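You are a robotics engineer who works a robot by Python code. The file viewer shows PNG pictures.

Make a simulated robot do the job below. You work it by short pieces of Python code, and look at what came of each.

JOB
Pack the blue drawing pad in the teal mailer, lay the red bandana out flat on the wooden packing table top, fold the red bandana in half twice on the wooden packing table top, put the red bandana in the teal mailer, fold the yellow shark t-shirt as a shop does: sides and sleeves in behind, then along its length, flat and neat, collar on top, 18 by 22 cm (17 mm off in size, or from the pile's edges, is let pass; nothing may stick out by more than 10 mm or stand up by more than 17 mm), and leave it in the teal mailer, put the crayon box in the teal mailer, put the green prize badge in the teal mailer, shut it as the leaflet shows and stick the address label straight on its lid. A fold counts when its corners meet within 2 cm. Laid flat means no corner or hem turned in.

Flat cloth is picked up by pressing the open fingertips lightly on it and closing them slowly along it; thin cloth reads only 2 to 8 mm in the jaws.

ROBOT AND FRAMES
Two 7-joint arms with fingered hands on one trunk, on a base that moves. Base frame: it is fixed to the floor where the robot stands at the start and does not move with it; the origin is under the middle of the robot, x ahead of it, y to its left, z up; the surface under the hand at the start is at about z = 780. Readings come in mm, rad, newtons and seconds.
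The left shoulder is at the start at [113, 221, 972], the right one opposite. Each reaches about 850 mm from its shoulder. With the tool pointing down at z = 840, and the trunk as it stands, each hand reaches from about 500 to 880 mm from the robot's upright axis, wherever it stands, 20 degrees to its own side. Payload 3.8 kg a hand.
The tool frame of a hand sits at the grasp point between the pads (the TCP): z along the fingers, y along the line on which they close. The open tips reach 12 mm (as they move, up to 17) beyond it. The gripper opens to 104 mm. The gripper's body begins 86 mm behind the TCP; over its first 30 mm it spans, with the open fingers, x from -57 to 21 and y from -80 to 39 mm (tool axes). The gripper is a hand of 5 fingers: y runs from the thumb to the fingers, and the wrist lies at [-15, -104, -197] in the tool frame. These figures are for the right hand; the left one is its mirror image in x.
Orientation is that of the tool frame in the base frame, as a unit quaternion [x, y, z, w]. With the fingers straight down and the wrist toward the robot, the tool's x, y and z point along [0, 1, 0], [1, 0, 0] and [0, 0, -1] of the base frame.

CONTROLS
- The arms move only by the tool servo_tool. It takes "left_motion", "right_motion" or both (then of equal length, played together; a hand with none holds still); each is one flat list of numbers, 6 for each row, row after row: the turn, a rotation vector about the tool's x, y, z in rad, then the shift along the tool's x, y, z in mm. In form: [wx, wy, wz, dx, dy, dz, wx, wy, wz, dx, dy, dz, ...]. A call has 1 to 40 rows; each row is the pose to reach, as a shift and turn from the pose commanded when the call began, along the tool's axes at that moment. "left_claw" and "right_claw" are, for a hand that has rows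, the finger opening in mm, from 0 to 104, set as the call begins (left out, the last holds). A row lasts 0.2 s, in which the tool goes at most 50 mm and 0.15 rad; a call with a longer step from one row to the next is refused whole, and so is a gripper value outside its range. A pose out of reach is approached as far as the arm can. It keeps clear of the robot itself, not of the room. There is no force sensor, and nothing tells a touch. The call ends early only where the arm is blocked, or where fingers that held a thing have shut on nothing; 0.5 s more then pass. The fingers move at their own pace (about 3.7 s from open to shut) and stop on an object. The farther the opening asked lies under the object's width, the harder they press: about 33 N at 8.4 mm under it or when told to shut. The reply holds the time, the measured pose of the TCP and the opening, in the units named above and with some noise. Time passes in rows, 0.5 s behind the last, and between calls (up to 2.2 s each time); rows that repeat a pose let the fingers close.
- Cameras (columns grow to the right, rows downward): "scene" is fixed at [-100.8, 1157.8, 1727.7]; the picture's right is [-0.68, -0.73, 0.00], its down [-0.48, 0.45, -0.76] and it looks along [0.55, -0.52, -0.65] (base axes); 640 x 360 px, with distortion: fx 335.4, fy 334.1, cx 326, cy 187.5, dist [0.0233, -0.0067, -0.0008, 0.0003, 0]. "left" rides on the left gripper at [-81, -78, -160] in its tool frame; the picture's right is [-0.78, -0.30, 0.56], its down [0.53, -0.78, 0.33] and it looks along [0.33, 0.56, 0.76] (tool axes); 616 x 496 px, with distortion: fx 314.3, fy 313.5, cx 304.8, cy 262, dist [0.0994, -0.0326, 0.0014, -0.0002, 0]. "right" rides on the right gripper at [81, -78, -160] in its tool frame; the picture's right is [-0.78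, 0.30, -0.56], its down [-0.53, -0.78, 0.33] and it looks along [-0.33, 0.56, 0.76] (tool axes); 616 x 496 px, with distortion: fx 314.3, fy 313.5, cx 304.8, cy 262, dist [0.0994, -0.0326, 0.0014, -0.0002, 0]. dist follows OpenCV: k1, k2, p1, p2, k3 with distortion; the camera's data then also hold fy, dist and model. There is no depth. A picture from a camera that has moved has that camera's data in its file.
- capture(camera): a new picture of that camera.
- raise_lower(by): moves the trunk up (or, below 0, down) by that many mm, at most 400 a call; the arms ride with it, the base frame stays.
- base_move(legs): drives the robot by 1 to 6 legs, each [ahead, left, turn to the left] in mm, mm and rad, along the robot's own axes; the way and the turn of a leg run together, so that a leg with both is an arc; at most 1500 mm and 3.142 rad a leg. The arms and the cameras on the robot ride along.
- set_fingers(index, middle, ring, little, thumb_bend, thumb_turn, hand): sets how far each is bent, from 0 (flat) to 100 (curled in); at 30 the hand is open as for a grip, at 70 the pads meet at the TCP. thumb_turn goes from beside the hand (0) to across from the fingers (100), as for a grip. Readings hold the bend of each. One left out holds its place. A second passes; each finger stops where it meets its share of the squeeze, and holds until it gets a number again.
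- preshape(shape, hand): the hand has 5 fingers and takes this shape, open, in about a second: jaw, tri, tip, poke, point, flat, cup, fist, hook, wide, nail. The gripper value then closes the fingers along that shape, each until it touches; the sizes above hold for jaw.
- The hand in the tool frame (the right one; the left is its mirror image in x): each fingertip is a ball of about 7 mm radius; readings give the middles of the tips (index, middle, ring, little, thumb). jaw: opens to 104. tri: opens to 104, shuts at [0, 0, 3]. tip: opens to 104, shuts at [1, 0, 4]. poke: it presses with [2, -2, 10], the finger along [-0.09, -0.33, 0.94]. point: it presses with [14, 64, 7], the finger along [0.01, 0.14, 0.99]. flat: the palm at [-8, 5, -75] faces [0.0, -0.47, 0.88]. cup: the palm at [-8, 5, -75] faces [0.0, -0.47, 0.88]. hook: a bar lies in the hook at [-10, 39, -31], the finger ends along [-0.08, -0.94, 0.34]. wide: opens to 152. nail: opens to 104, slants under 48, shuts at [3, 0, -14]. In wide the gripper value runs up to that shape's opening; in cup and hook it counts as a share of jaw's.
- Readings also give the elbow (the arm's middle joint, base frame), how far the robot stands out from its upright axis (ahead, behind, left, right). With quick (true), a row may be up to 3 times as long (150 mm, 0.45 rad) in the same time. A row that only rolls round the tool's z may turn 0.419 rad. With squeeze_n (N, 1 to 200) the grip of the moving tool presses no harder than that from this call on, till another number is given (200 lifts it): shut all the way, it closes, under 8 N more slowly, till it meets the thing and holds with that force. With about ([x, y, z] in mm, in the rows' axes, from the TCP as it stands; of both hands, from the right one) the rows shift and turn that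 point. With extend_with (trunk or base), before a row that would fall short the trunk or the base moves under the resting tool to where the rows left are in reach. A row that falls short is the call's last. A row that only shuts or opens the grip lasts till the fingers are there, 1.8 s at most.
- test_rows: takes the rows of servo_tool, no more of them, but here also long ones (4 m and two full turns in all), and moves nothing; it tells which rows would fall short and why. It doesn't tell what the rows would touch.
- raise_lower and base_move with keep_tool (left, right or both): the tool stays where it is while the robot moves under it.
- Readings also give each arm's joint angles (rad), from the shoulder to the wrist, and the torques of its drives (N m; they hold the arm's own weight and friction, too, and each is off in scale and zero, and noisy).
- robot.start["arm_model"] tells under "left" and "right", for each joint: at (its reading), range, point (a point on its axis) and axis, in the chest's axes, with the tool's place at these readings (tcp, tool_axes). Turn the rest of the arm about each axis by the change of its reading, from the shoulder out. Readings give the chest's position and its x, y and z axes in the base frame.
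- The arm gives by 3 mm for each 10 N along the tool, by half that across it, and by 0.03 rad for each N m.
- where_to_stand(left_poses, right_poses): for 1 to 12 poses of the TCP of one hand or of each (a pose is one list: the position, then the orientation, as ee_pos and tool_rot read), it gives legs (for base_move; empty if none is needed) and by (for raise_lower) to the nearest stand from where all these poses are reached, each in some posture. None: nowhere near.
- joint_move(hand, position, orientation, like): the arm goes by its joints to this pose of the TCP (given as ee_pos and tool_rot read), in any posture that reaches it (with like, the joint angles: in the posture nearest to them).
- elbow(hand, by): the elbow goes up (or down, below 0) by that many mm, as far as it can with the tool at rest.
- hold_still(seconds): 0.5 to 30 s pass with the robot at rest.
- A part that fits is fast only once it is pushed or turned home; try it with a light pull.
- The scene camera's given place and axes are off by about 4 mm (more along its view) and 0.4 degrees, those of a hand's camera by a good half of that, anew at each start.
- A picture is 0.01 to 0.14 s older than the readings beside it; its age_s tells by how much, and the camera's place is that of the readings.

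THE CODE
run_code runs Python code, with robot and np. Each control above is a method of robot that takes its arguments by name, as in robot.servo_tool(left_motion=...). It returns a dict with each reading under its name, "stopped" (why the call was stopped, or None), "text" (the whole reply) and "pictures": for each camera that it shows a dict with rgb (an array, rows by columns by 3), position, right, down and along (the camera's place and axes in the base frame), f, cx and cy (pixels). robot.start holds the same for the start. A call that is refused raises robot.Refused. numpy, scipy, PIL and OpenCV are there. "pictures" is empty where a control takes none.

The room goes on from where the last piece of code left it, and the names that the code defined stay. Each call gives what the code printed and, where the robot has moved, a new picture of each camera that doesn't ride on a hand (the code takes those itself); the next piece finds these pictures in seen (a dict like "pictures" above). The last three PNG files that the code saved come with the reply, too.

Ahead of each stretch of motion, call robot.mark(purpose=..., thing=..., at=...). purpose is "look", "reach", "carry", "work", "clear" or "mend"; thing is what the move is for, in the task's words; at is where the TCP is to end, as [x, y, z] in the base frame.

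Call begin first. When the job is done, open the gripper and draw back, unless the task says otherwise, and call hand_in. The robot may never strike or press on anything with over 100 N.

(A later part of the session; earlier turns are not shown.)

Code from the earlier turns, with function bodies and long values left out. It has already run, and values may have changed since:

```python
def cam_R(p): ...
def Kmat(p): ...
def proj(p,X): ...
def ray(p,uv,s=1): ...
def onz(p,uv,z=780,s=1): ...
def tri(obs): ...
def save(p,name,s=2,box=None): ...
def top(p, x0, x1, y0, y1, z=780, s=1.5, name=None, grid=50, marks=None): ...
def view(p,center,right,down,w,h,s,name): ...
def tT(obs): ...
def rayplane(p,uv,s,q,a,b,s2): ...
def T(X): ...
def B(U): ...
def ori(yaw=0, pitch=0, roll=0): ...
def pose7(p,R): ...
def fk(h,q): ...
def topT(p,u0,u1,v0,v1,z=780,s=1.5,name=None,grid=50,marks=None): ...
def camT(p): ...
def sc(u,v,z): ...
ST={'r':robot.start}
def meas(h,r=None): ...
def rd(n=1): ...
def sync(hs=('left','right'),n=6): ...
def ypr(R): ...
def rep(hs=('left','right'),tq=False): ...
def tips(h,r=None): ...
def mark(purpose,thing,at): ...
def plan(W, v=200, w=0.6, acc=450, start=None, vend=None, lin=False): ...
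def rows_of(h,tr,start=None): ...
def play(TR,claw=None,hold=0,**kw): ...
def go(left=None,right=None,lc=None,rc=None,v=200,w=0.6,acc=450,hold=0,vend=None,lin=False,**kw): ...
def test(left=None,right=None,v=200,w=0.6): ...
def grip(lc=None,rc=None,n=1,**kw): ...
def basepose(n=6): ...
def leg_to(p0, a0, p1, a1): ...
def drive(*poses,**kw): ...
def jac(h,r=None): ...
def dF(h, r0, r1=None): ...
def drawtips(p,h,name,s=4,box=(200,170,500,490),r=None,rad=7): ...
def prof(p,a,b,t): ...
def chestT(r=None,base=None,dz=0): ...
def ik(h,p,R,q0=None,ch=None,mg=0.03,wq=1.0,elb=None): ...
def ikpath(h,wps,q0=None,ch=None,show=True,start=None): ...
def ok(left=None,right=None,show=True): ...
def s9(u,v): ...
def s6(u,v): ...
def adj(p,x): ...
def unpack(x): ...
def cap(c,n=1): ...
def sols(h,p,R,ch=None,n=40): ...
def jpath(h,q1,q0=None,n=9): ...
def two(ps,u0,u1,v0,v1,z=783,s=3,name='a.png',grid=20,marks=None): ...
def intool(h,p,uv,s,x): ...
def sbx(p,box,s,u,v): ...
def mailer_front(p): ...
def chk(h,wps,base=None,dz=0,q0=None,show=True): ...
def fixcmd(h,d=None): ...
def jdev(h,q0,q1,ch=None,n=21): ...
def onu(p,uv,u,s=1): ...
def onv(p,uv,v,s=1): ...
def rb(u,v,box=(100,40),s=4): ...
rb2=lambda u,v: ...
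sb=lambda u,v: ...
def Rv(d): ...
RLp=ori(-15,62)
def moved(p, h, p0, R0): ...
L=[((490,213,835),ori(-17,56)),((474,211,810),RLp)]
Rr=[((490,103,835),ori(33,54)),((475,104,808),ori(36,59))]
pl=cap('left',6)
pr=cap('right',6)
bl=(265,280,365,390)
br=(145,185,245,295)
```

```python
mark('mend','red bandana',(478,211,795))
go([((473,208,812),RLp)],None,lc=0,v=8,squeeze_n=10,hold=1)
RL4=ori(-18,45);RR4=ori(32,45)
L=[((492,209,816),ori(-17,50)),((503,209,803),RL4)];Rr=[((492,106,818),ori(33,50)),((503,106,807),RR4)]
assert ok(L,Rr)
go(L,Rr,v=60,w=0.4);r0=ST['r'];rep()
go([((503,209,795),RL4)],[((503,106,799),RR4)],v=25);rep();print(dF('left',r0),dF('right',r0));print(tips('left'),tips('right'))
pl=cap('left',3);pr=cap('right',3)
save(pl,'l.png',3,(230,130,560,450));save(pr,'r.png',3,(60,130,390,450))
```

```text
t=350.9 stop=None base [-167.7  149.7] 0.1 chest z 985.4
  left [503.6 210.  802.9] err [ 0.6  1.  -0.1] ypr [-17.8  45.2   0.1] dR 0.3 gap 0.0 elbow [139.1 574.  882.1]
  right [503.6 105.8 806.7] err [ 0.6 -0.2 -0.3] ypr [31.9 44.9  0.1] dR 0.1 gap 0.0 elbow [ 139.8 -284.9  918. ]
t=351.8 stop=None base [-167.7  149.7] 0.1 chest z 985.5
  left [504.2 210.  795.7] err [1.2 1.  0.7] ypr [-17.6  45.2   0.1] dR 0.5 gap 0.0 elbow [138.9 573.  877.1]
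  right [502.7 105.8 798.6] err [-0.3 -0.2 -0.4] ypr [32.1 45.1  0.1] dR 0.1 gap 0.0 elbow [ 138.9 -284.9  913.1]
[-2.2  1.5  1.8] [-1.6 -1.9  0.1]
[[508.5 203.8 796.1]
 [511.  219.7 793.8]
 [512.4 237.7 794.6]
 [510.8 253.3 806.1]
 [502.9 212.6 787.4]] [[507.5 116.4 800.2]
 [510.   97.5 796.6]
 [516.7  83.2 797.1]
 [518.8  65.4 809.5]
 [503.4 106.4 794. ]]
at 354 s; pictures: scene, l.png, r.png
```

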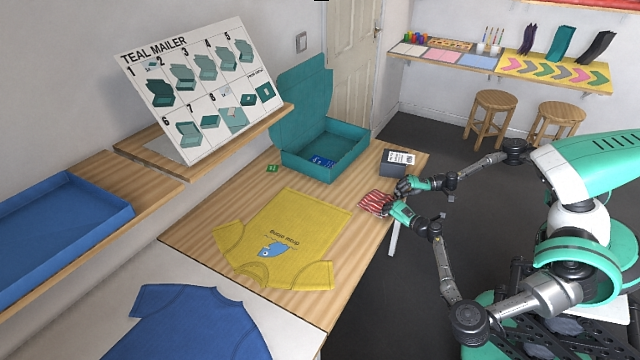

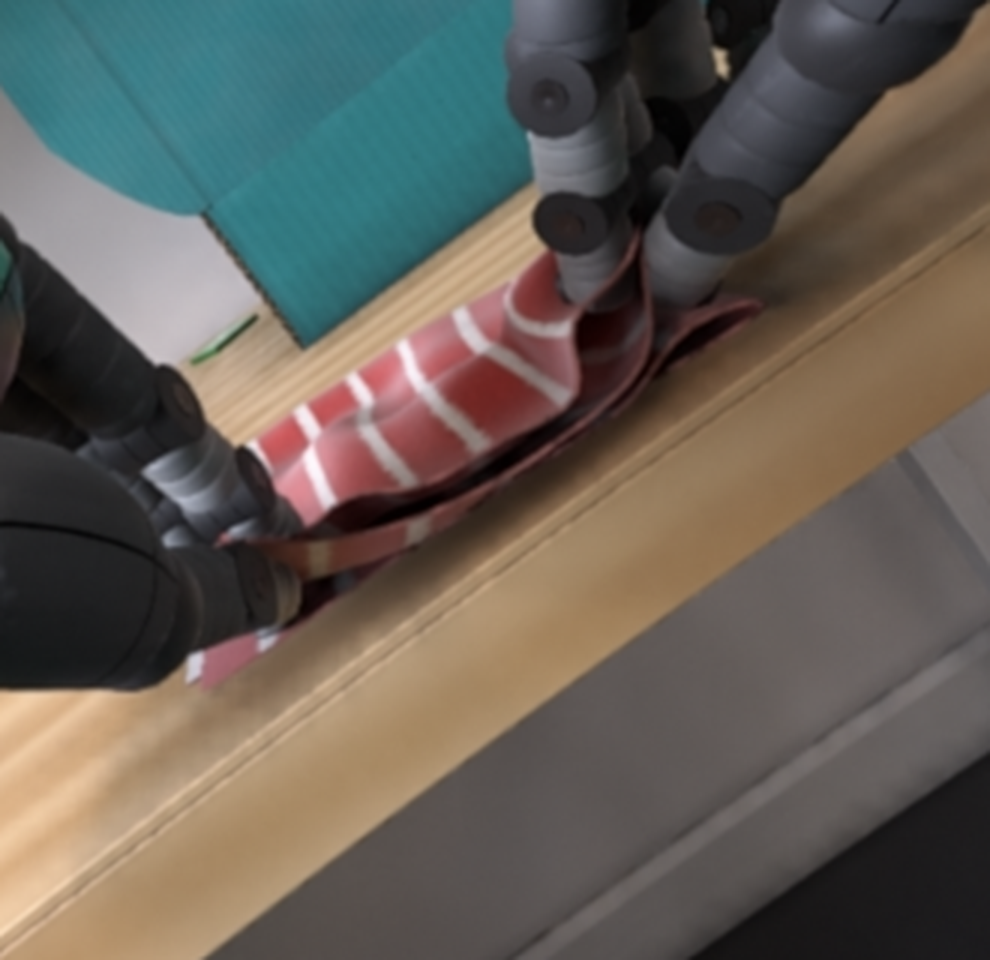

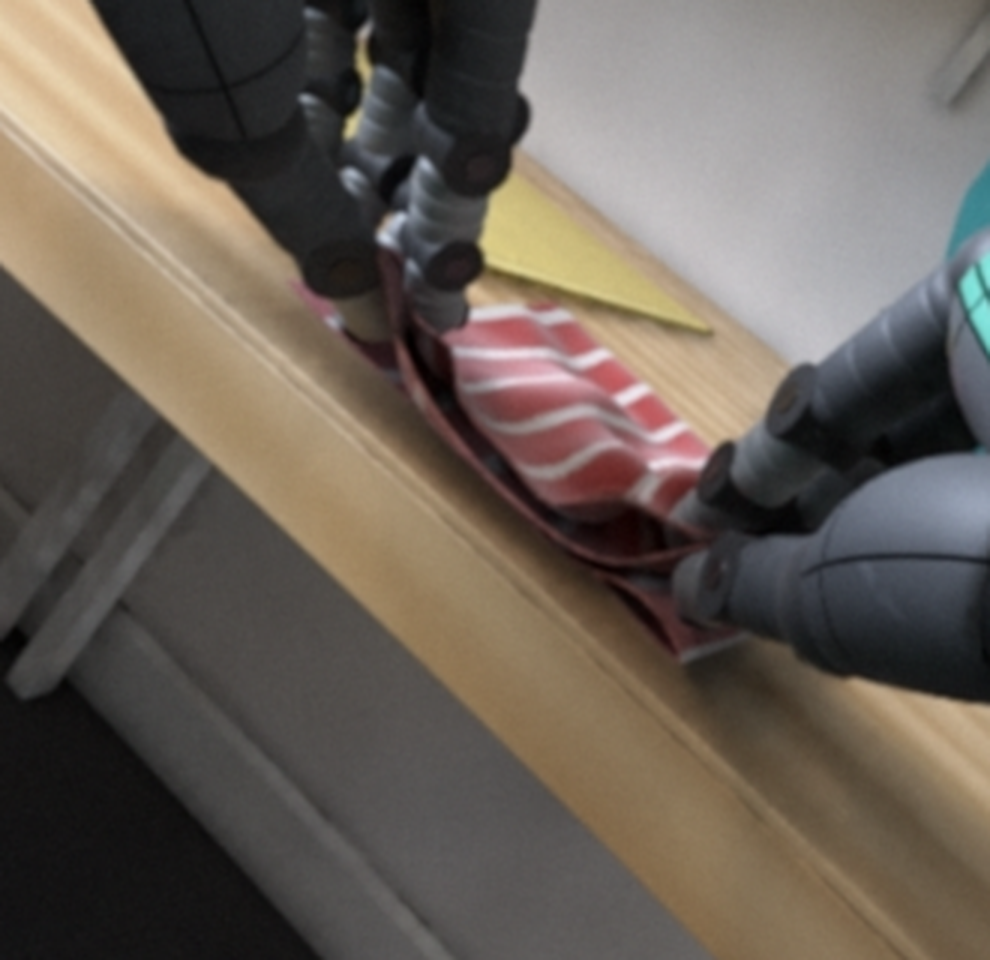

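```python
mark('mend','red bandana',(461,209,797))
L=[((478,209,795),RL4),((461,209,797),ori(-18,50))];Rr=[((478,106,797),RR4),((461,106,799),ori(32,50))]
assert ok(L,Rr)
go(L,Rr,v=50,w=0.4);rep()
pl=cap('left',3);pr=cap('right',3)
save(pl,'l.png',3,(230,130,560,450));save(pr,'r.png',3,(60,130,390,450))
```

```text
t=355.5 stop=None base [-167.7  149.7] 0.1 chest z 985.3
  left [461.9 210.  797.3] err [0.9 1.  0.3] ypr [-17.6  49.8  -0. ] dR 0.4 gap 0.0 elbow [115.8 586.7 864.2]
  right [460.7 106.3 798.4] err [-0.3  0.3 -0.6] ypr [31.9 50.  -0.3] dR 0.3 gap 0.0 elbow [ 113.3 -299.7  894. ]
at 357 s; pictures: scene, l.png, r.png
```

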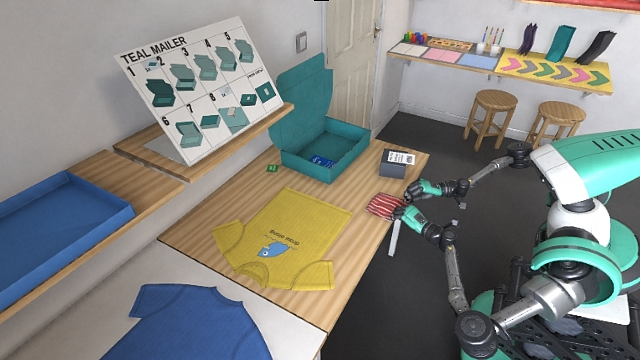

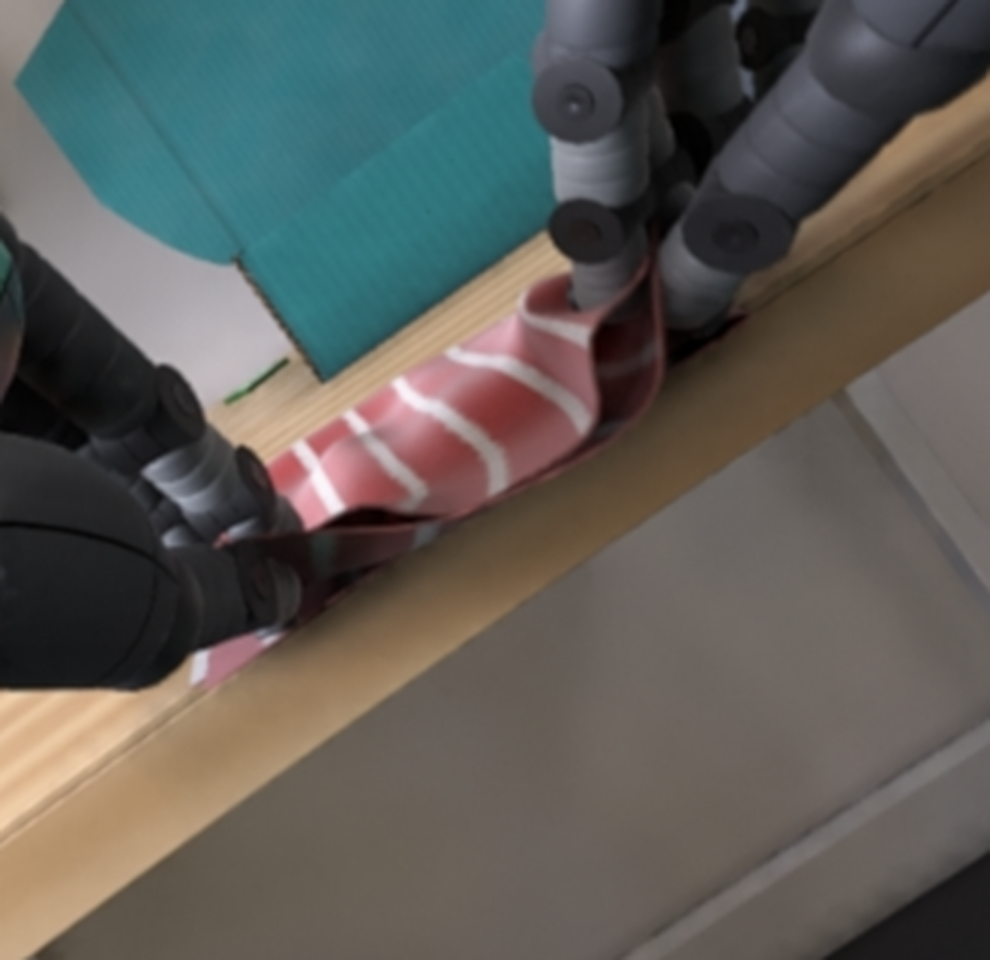

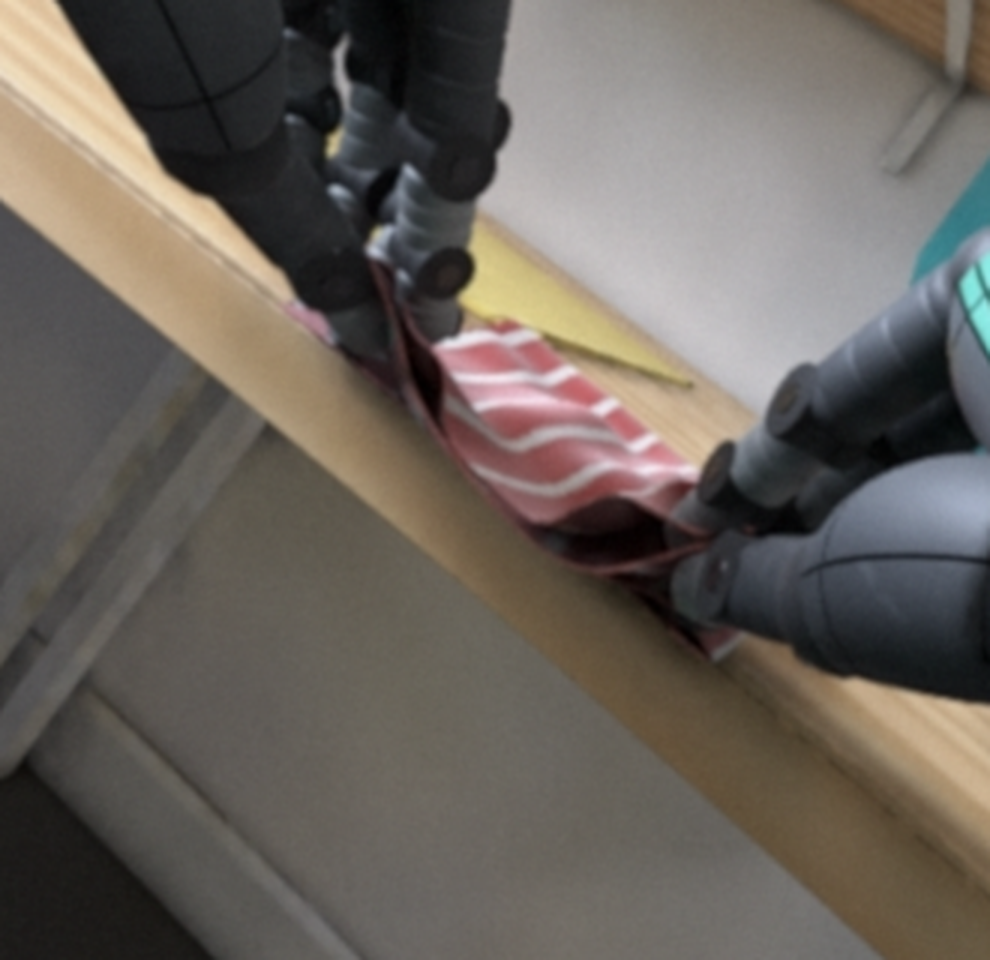

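```python
for z in (781,777): print(z,T(onz(pl,rb(205,688,(230,130),3),z,1)),T(onz(pr,rb(710,660,(60,130),3),z,1)),T(onz(pl,rb(745,315,(230,130),3),z,1)))
print(tT([(pl,rb(205,688,(230,130),3),1),(pr,rb(285,305,(60,130),3),1)]),tT([(pl,rb(745,315,(230,130),3),1),(pr,rb(710,660,(60,130),3),1)]))
```

```text
781 [465.1 234.3 781. ] [459.7  97.  781. ] [462.3 102.  781. ]
777 [478.1 237.4 777. ] [472.7  97.9 777. ] [475.1  96.2 777. ]
(array([488.8, 240. , 773.6]), [0.1, 0.1]) (array([471.6,  97.8, 777.7]), [0.4, 0.4])
at 357 s; pictures: none, as the robot has not moved
```

```python
mark('mend','red bandana',(600,209,893))
go([((443,209,797),ori(-18,52))],[((443,106,799),ori(32,52))],v=50,w=0.4)
L=[((450,210,830),ori(-18,50)),((490,210,885),ori(-20,40)),((545,210,905),ori(-20,28)),((600,210,893),ori(-20,20))]
Rr=[((450,104,833),ori(32,50)),((490,103,888),ori(28,40)),((545,102,908),ori(24,28)),((600,102,896),ori(22,20))]
assert ok(L,Rr)
go(L,Rr,v=130,w=0.5);rep()
pl=cap('left',3);pr=cap('right',3);ps=cap('scene',4)
save(pl,'l.png',1.6);save(pr,'r.png',1.6);save(ps,'s.png',8,(335,160,435,235))
```

```text
t=361.3 stop=None base [-167.7  149.7] 0.1 chest z 984.7
  left [600.8 211.2 893.5] err [0.8 1.2 0.5] ypr [-20.   20.2  -0.1] dR 0.2 gap 0.0 elbow [211.  499.6 978.2]
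  right [599.8 102.1 895.6] err [-0.2  0.1 -0.4] ypr [22.2 19.8 -0.2] dR 0.3 gap 0.0 elbow [ 208.1 -193.3 1025. ]
at 362 s; pictures: scene, l.png, r.png, s.png
```

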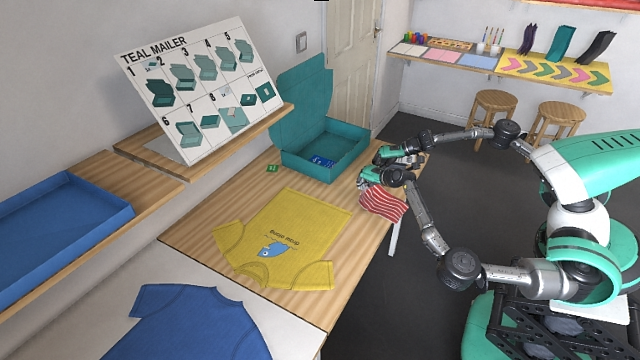

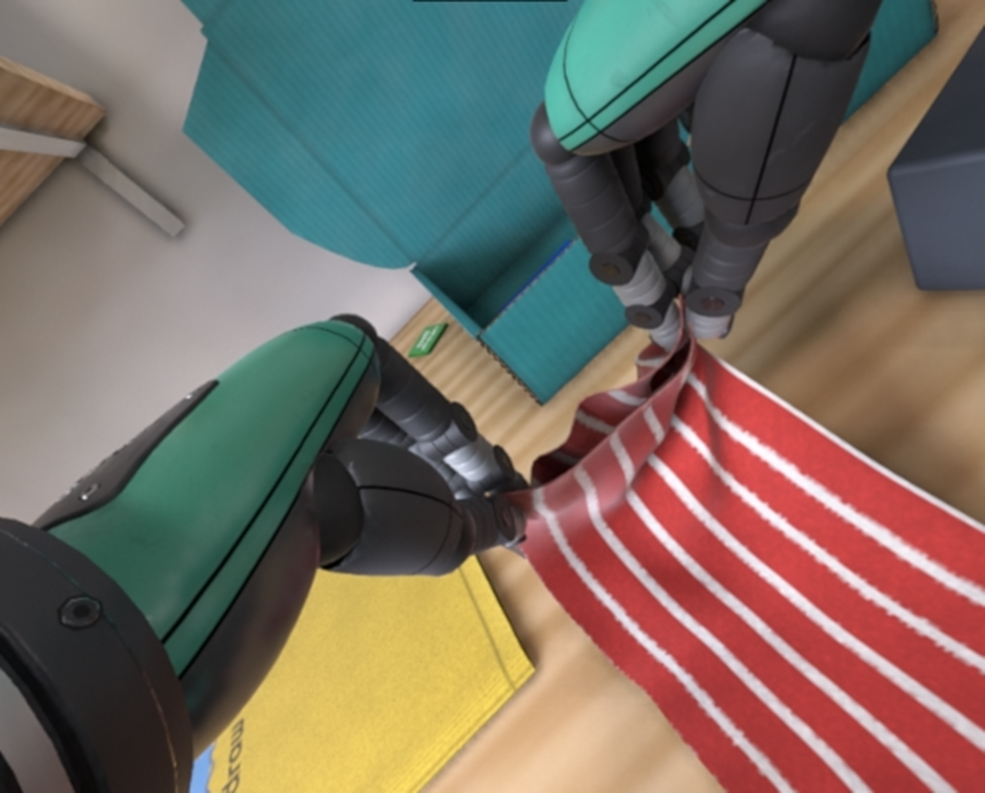

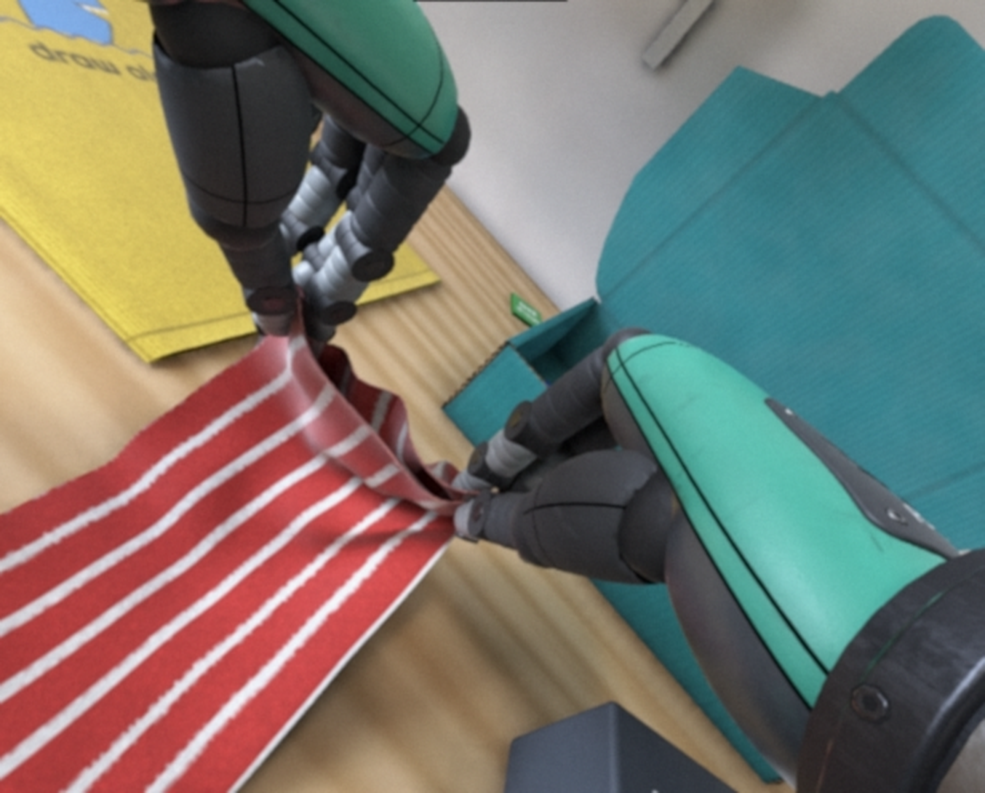

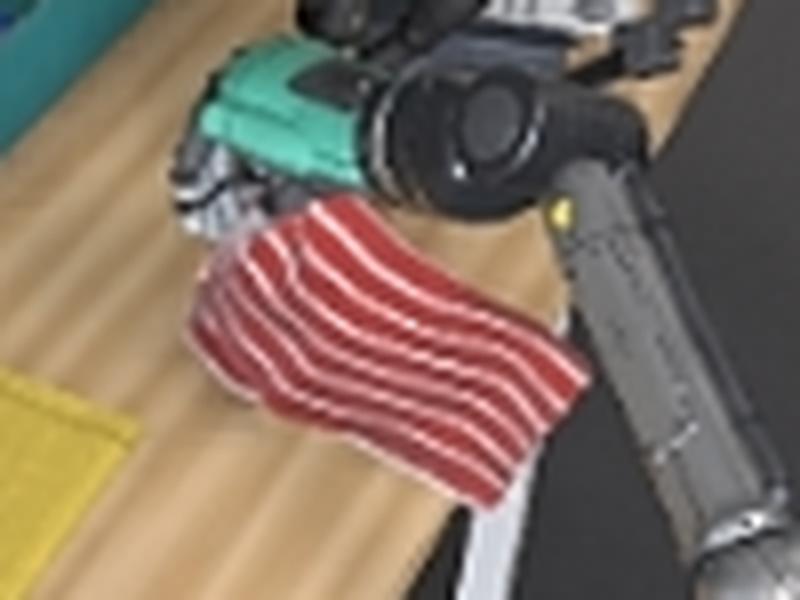

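```python
for z in (775,765): print(T(onz(ps,rb(495,512,(335,160),8),z,1)),T(onz(ps,rb(592,378,(335,160),8),z,1)))
mark('mend','red bandana',(672,210,822))
L=[((640,210,865),ori(-20,20)),((672,210,822),ori(-20,18))];Rr=[((640,102,868),ori(22,20)),((672,102,825),ori(22,18))]
assert ok(L,Rr)
go(L,Rr,v=110,w=0.5);rep()
ps=cap('scene',4);save(ps,'s.png',8,(335,160,435,235))
for z in (775,765): print(T(onz(ps,rb(495,512,(335,160),8),z,1)))
pl=cap('left',3);pr=cap('right',3);save(pl,'l.png',1.6);save(pr,'r.png',1.6)
```

```text
[452.9 227.1 775. ] [442.6 114.9 775. ]
[454.9 217.6 765. ] [444.5 104.2 765. ]
t=364.0 stop=None base [-167.7  149.7] 0.1 chest z 984.7
  left [673.8 212.1 822. ] err [ 1.8  2.1 -0. ] ypr [-19.9  18.1   0.2] dR 0.2 gap 0.0 elbow [234.  428.1 953. ]
  right [671.2 102.2 823.7] err [-0.8  0.2 -1.3] ypr [21.9 18.2 -0.2] dR 0.3 gap 0.0 elbow [ 235.5 -124.5  981.9]
[452.9 227.1 775. ]
[454.9 217.6 765. ]
at 364 s; pictures: scene, s.png, l.png, r.png
```

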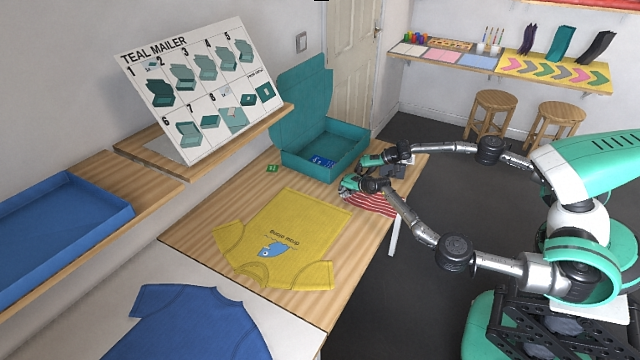

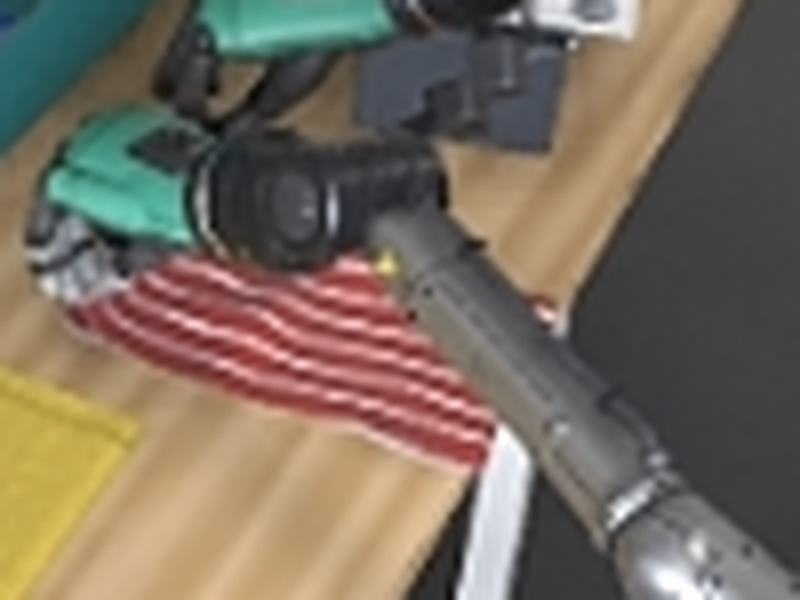

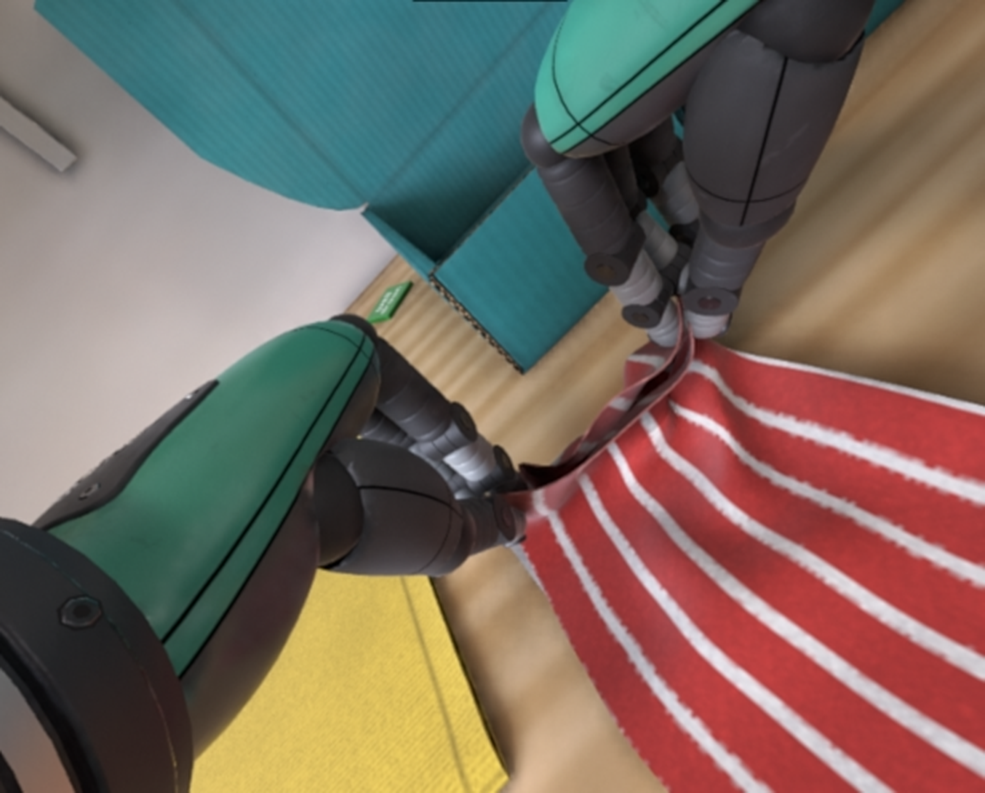

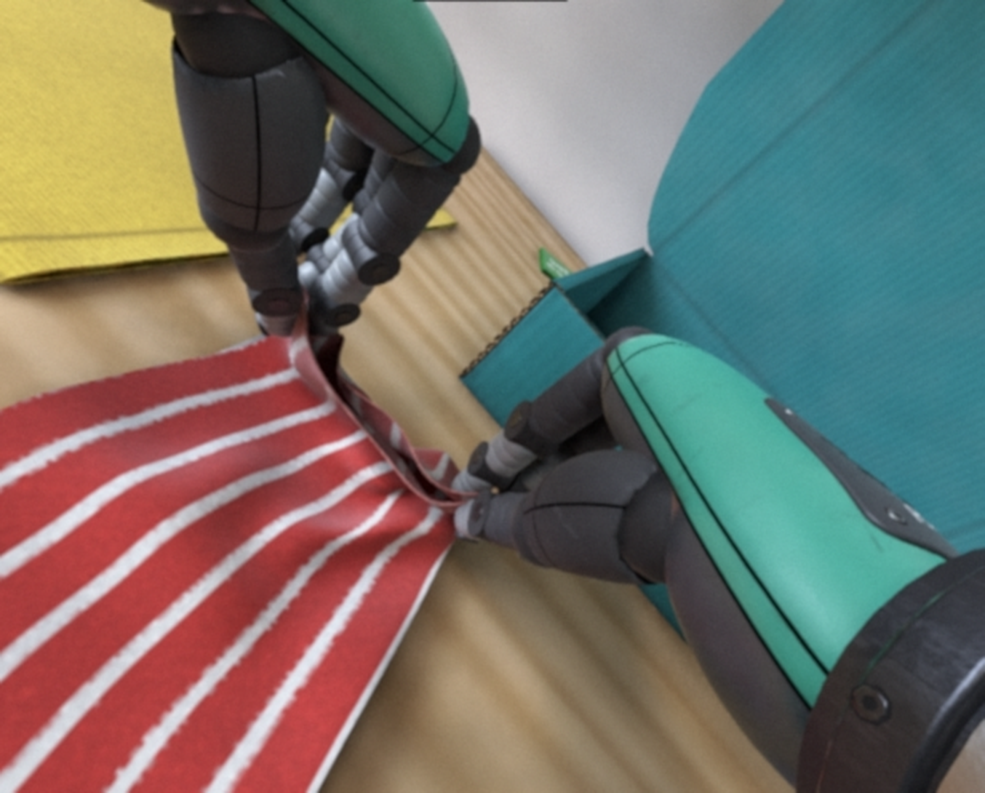

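```python
ps=cap('scene',8);topT(ps,400,760,40,300,782,3,'a.png',20)
print(T(onz(ps,rb(478,472,(335,160),8),780,1)),T(onz(ps,rb(550,298,(335,160),8),780,1)))
print(proj(camT(ps),[[672,225,815],[660,228,790],[472,228,780]]), rb(75,320,(335,160),8))
```

```text
[468.3 210.7 780. ] [480.3  73.1 780. ]
[[346.2 196.9]
 [348.3 202.8]
 [391.8 221. ]] (343.9375, 199.5625)
at 364 s; pictures: a.png
```

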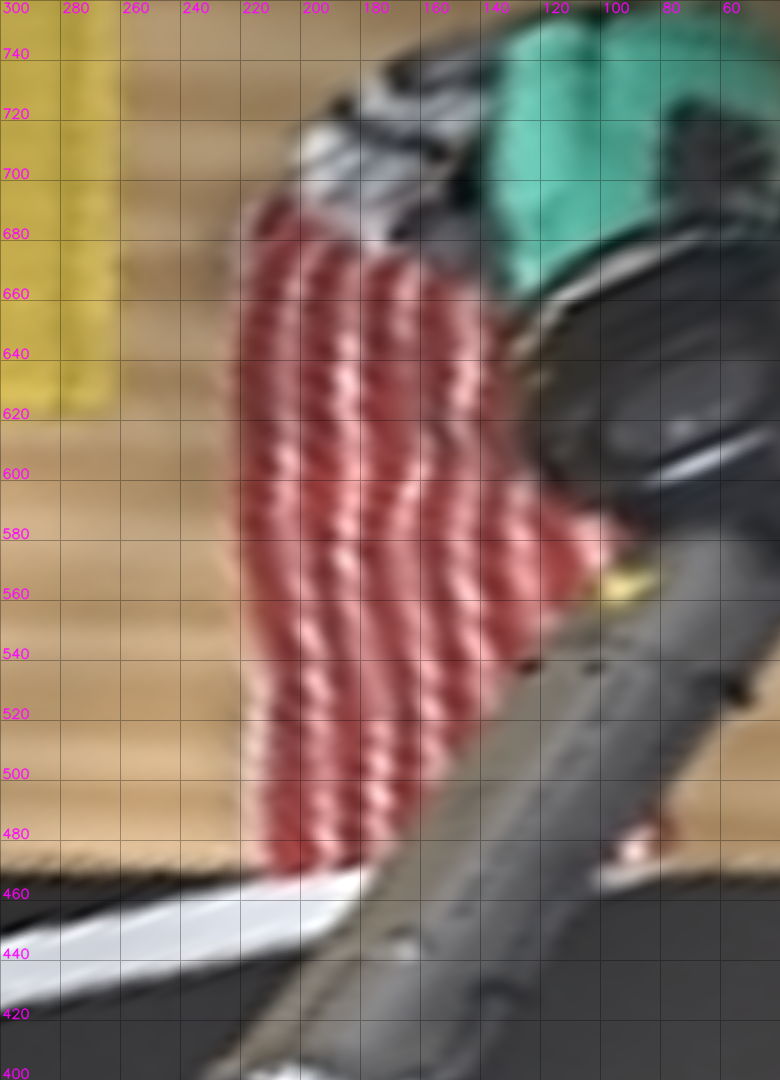

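```python
mark('clear','red bandana',(650,210,880))
grip(lc=26,rc=26,n=1)
L=[((668,210,860),ori(-20,18)),((600,208,895),ori(-20,24)),((500,206,885),ori(-20,36))];Rr=[((668,102,863),ori(22,18)),((600,98,898),ori(22,24)),((500,92,888),ori(24,36))]
assert ok(L,Rr)
go(L,Rr,lc=46,rc=46,v=170,w=0.6);rep()
pl=cap('left',3);pr=cap('right',3);save(pl,'l.png',1.6);save(pr,'r.png',1.6)
two([pl,pr],430,770,40,270,782,2.4,'a.png',20,None)
```

```text
t=367.5 stop=None base [-167.7  149.7] 0.1 chest z 985.4
  left [501.  207.1 885.4] err [1.  1.1 0.4] ypr [-19.6  36.1   0.1] dR 0.4 gap 45.4 elbow [156.9 573.5 938.1]
  right [499.1  91.6 887.2] err [-0.9 -0.4 -0.8] ypr [24.  35.9 -0. ] dR 0.1 gap 46.1 elbow [ 147.7 -283.2  992.9]
at 367 s; pictures: scene, r.png, t.png, a.png
```

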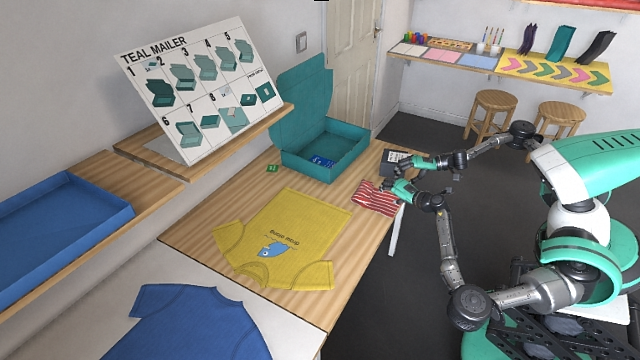

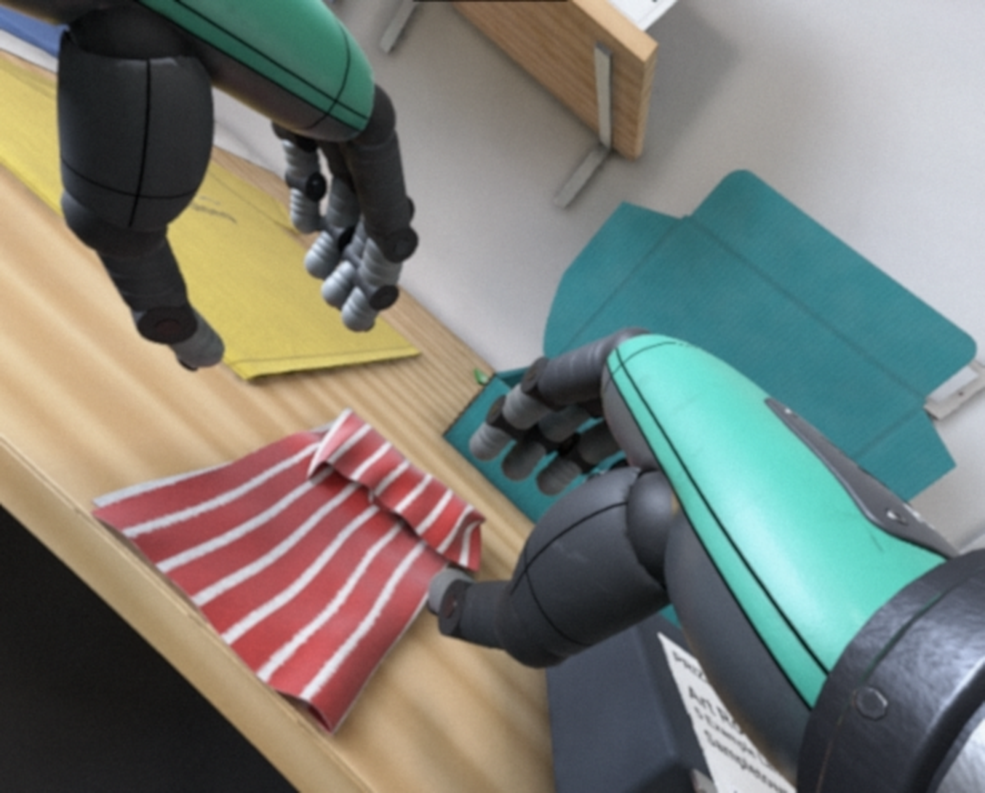

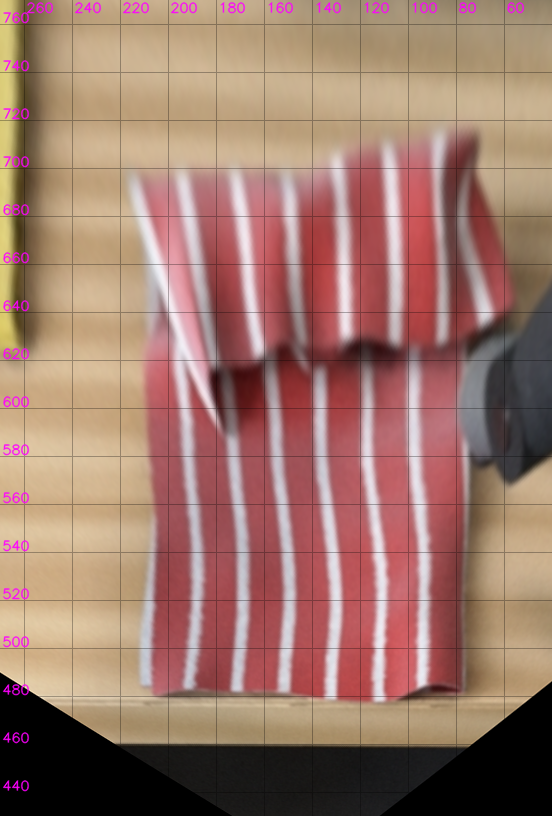

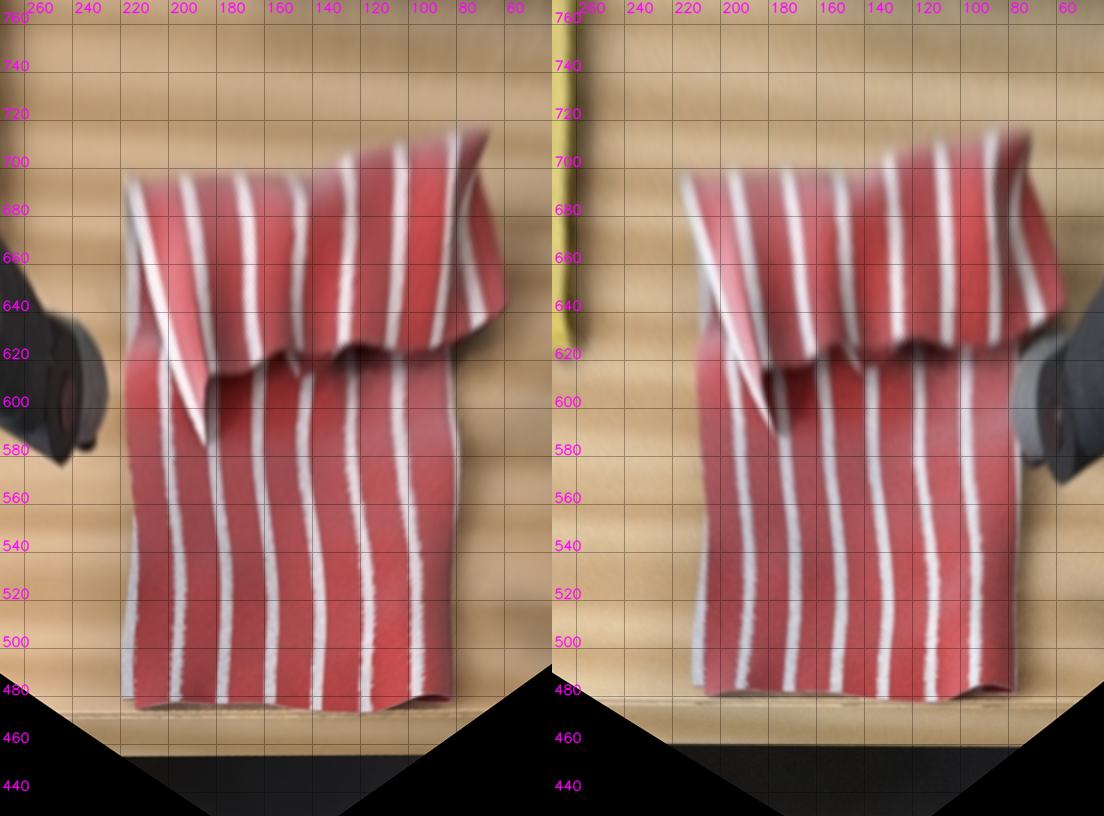

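```python
mark('mend','red bandana',(490,200,764))
RLp=ori(-17,60);RRp=ori(28,60)
L=[((462,205,830),ori(-18,52)),((462,204,785),RLp),((472,202,773),RLp),((490,200,770),RLp)]
Rr=[((462,88,833),ori(27,52)),((462,88,788),RRp),((472,90,776),RRp),((490,92,774),RRp)]
assert ok(L,Rr)
go(L,Rr,v=110,w=0.6);r0=ST['r'];rep();print(tips('left'),tips('right'))
go([((490,200,762),RLp)],[((490,92,765),RRp)],v=25);rep();print(dF('left',r0),dF('right',r0));print(tips('left'),tips('right'))
pl=cap('left',3);pr=cap('right',3)
save(pl,'l.png',3,(230,130,560,450));save(pr,'r.png',3,(60,130,390,450))
```

```text
t=369.6 stop=None base [-167.8  149.7] 0.1 chest z 985.1
  left [491.2 200.8 770.6] err [1.2 0.8 0.6] ypr [-16.6  60.3   0.1] dR 0.5 gap 45.6 elbow [122.6 562.2 834. ]
  right [489.7  92.  772.9] err [-0.3 -0.  -1.1] ypr [27.7 59.9  0.1] dR 0.3 gap 46.2 elbow [ 116.9 -285.8  865.9]
[[506.7 189.6 794.9]
 [511.4 207.2 794.3]
 [514.1 222.1 797.3]
 [509.2 240.4 804.4]
 [478.4 204.5 742. ]] [[503.  106.  796.6]
 [511.9  91.2 797. ]
 [516.3  74.3 799.3]
 [515.1  56.3 806.9]
 [478.   85.9 744.7]]
t=370.6 stop=None base [-167.7  149.7] 0.1 chest z 985.1
  left [491.4 200.9 762. ] err [ 1.4  0.9 -0. ] ypr [-16.7  60.1   0.2] dR 0.4 gap 45.6 elbow [122.2 560.4 829.9]
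  right [490.2  91.3 764.3] err [ 0.2 -0.7 -0.7] ypr [27.6 60.  -0. ] dR 0.4 gap 46.3 elbow [ 115.9 -284.8  862. ]
[-2.8  2.4  1.4] [ 2.8  1.6 -0.6]
[[507.  189.7 786.3]
 [511.8 207.3 785.7]
 [514.5 222.2 788.6]
 [509.6 240.5 795.8]
 [478.6 204.7 733.4]] [[503.4 105.3 788. ]
 [512.3  90.6 788.4]
 [516.7  73.7 790.8]
 [515.4  55.6 798.4]
 [478.4  85.3 736.1]]
at 371 s; pictures: scene, l.png, r.png
```

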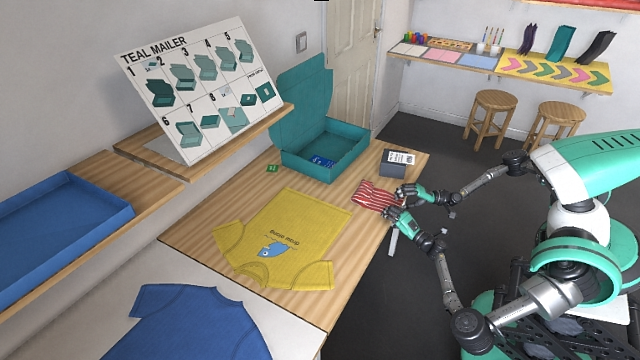

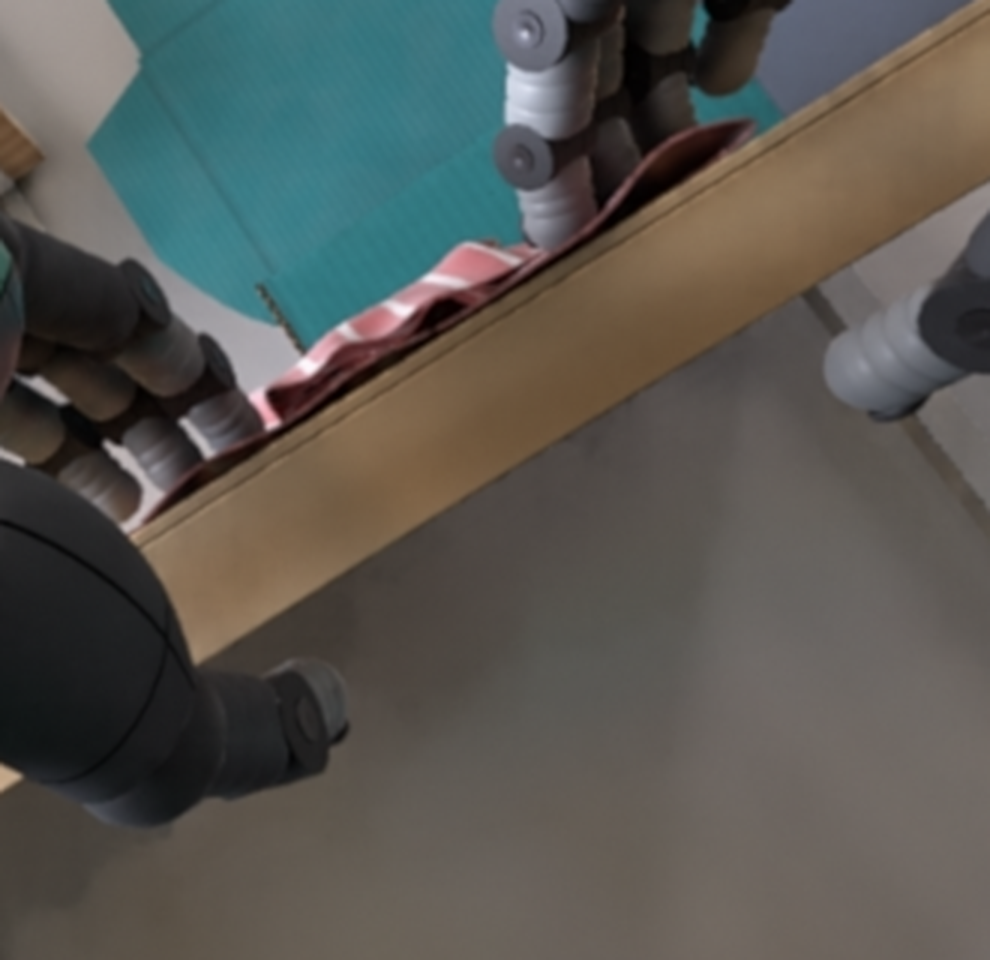

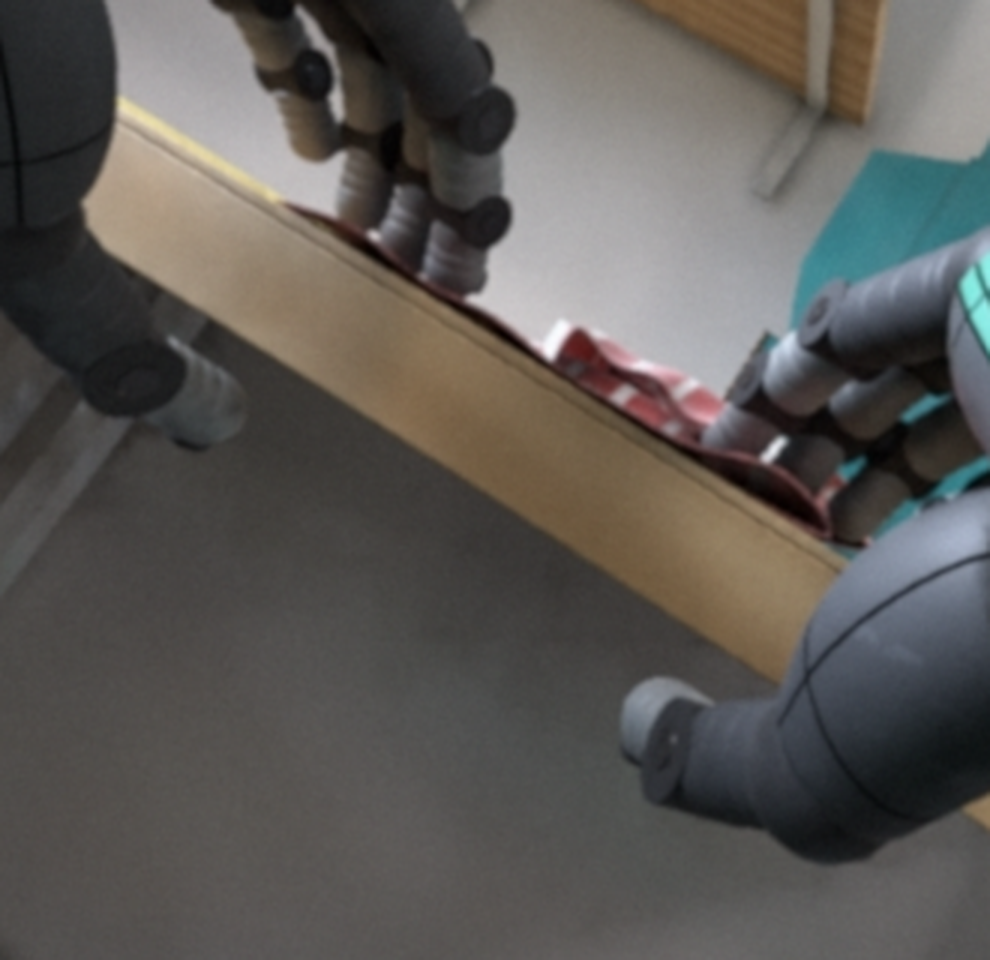

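```python
mark('mend','red bandana',(471,201,775))
r0=ST['r']
go([((489,200,760),RLp),((459,200,760),RLp)],[((489,92,762.5),RRp),((459,92,762.5),RRp)],v=40,lin=True);rep();print(tips('left')[:,2],tips('right')[:,2])
go([((461,200,770),RLp),((471,201,775),RLp)],[((461,92,773),RRp),((471,96,778),RRp)],v=50);rep()
pl=cap('left',3);pr=cap('right',3)
save(pl,'l.png',3,(230,130,560,450));save(pr,'r.png',3,(60,130,390,450))
ps=cap('scene',8);topT(ps,400,760,40,300,782,2.5,'a.png',20)
```

```text
t=372.0 stop=None base [-167.7  149.7] 0.1 chest z 985.4
  left [459.4 200.4 761.1] err [0.4 0.4 1.1] ypr [-16.6  60.3   0.1] dR 0.5 gap 46.1 elbow [108.2 570.1 827. ]
  right [458.2  91.3 762.9] err [-0.8 -0.7  0.4] ypr [27.6 60.  -0. ] dR 0.4 gap 46.8 elbow [ 104.  -295.6  864.8]
[785.7 785.7 787.8 794.9 732.5] [786.6 786.8 789.4 797.  734.7]
t=373.2 stop=None base [-167.7  149.7] 0.1 chest z 985.2
  left [471.7 201.5 774.9] err [ 0.7  0.5 -0.1] ypr [-16.6  60.1   0.1] dR 0.4 gap 45.6 elbow [115.9 570.  835.9]
  right [470.5  95.8 776.8] err [-0.5 -0.2 -1.2] ypr [27.7 59.8  0. ] dR 0.4 gap 45.9 elbow [ 110.7 -291.2  868.9]
at 373 s; pictures: scene, l.png, r.png, a.png
```

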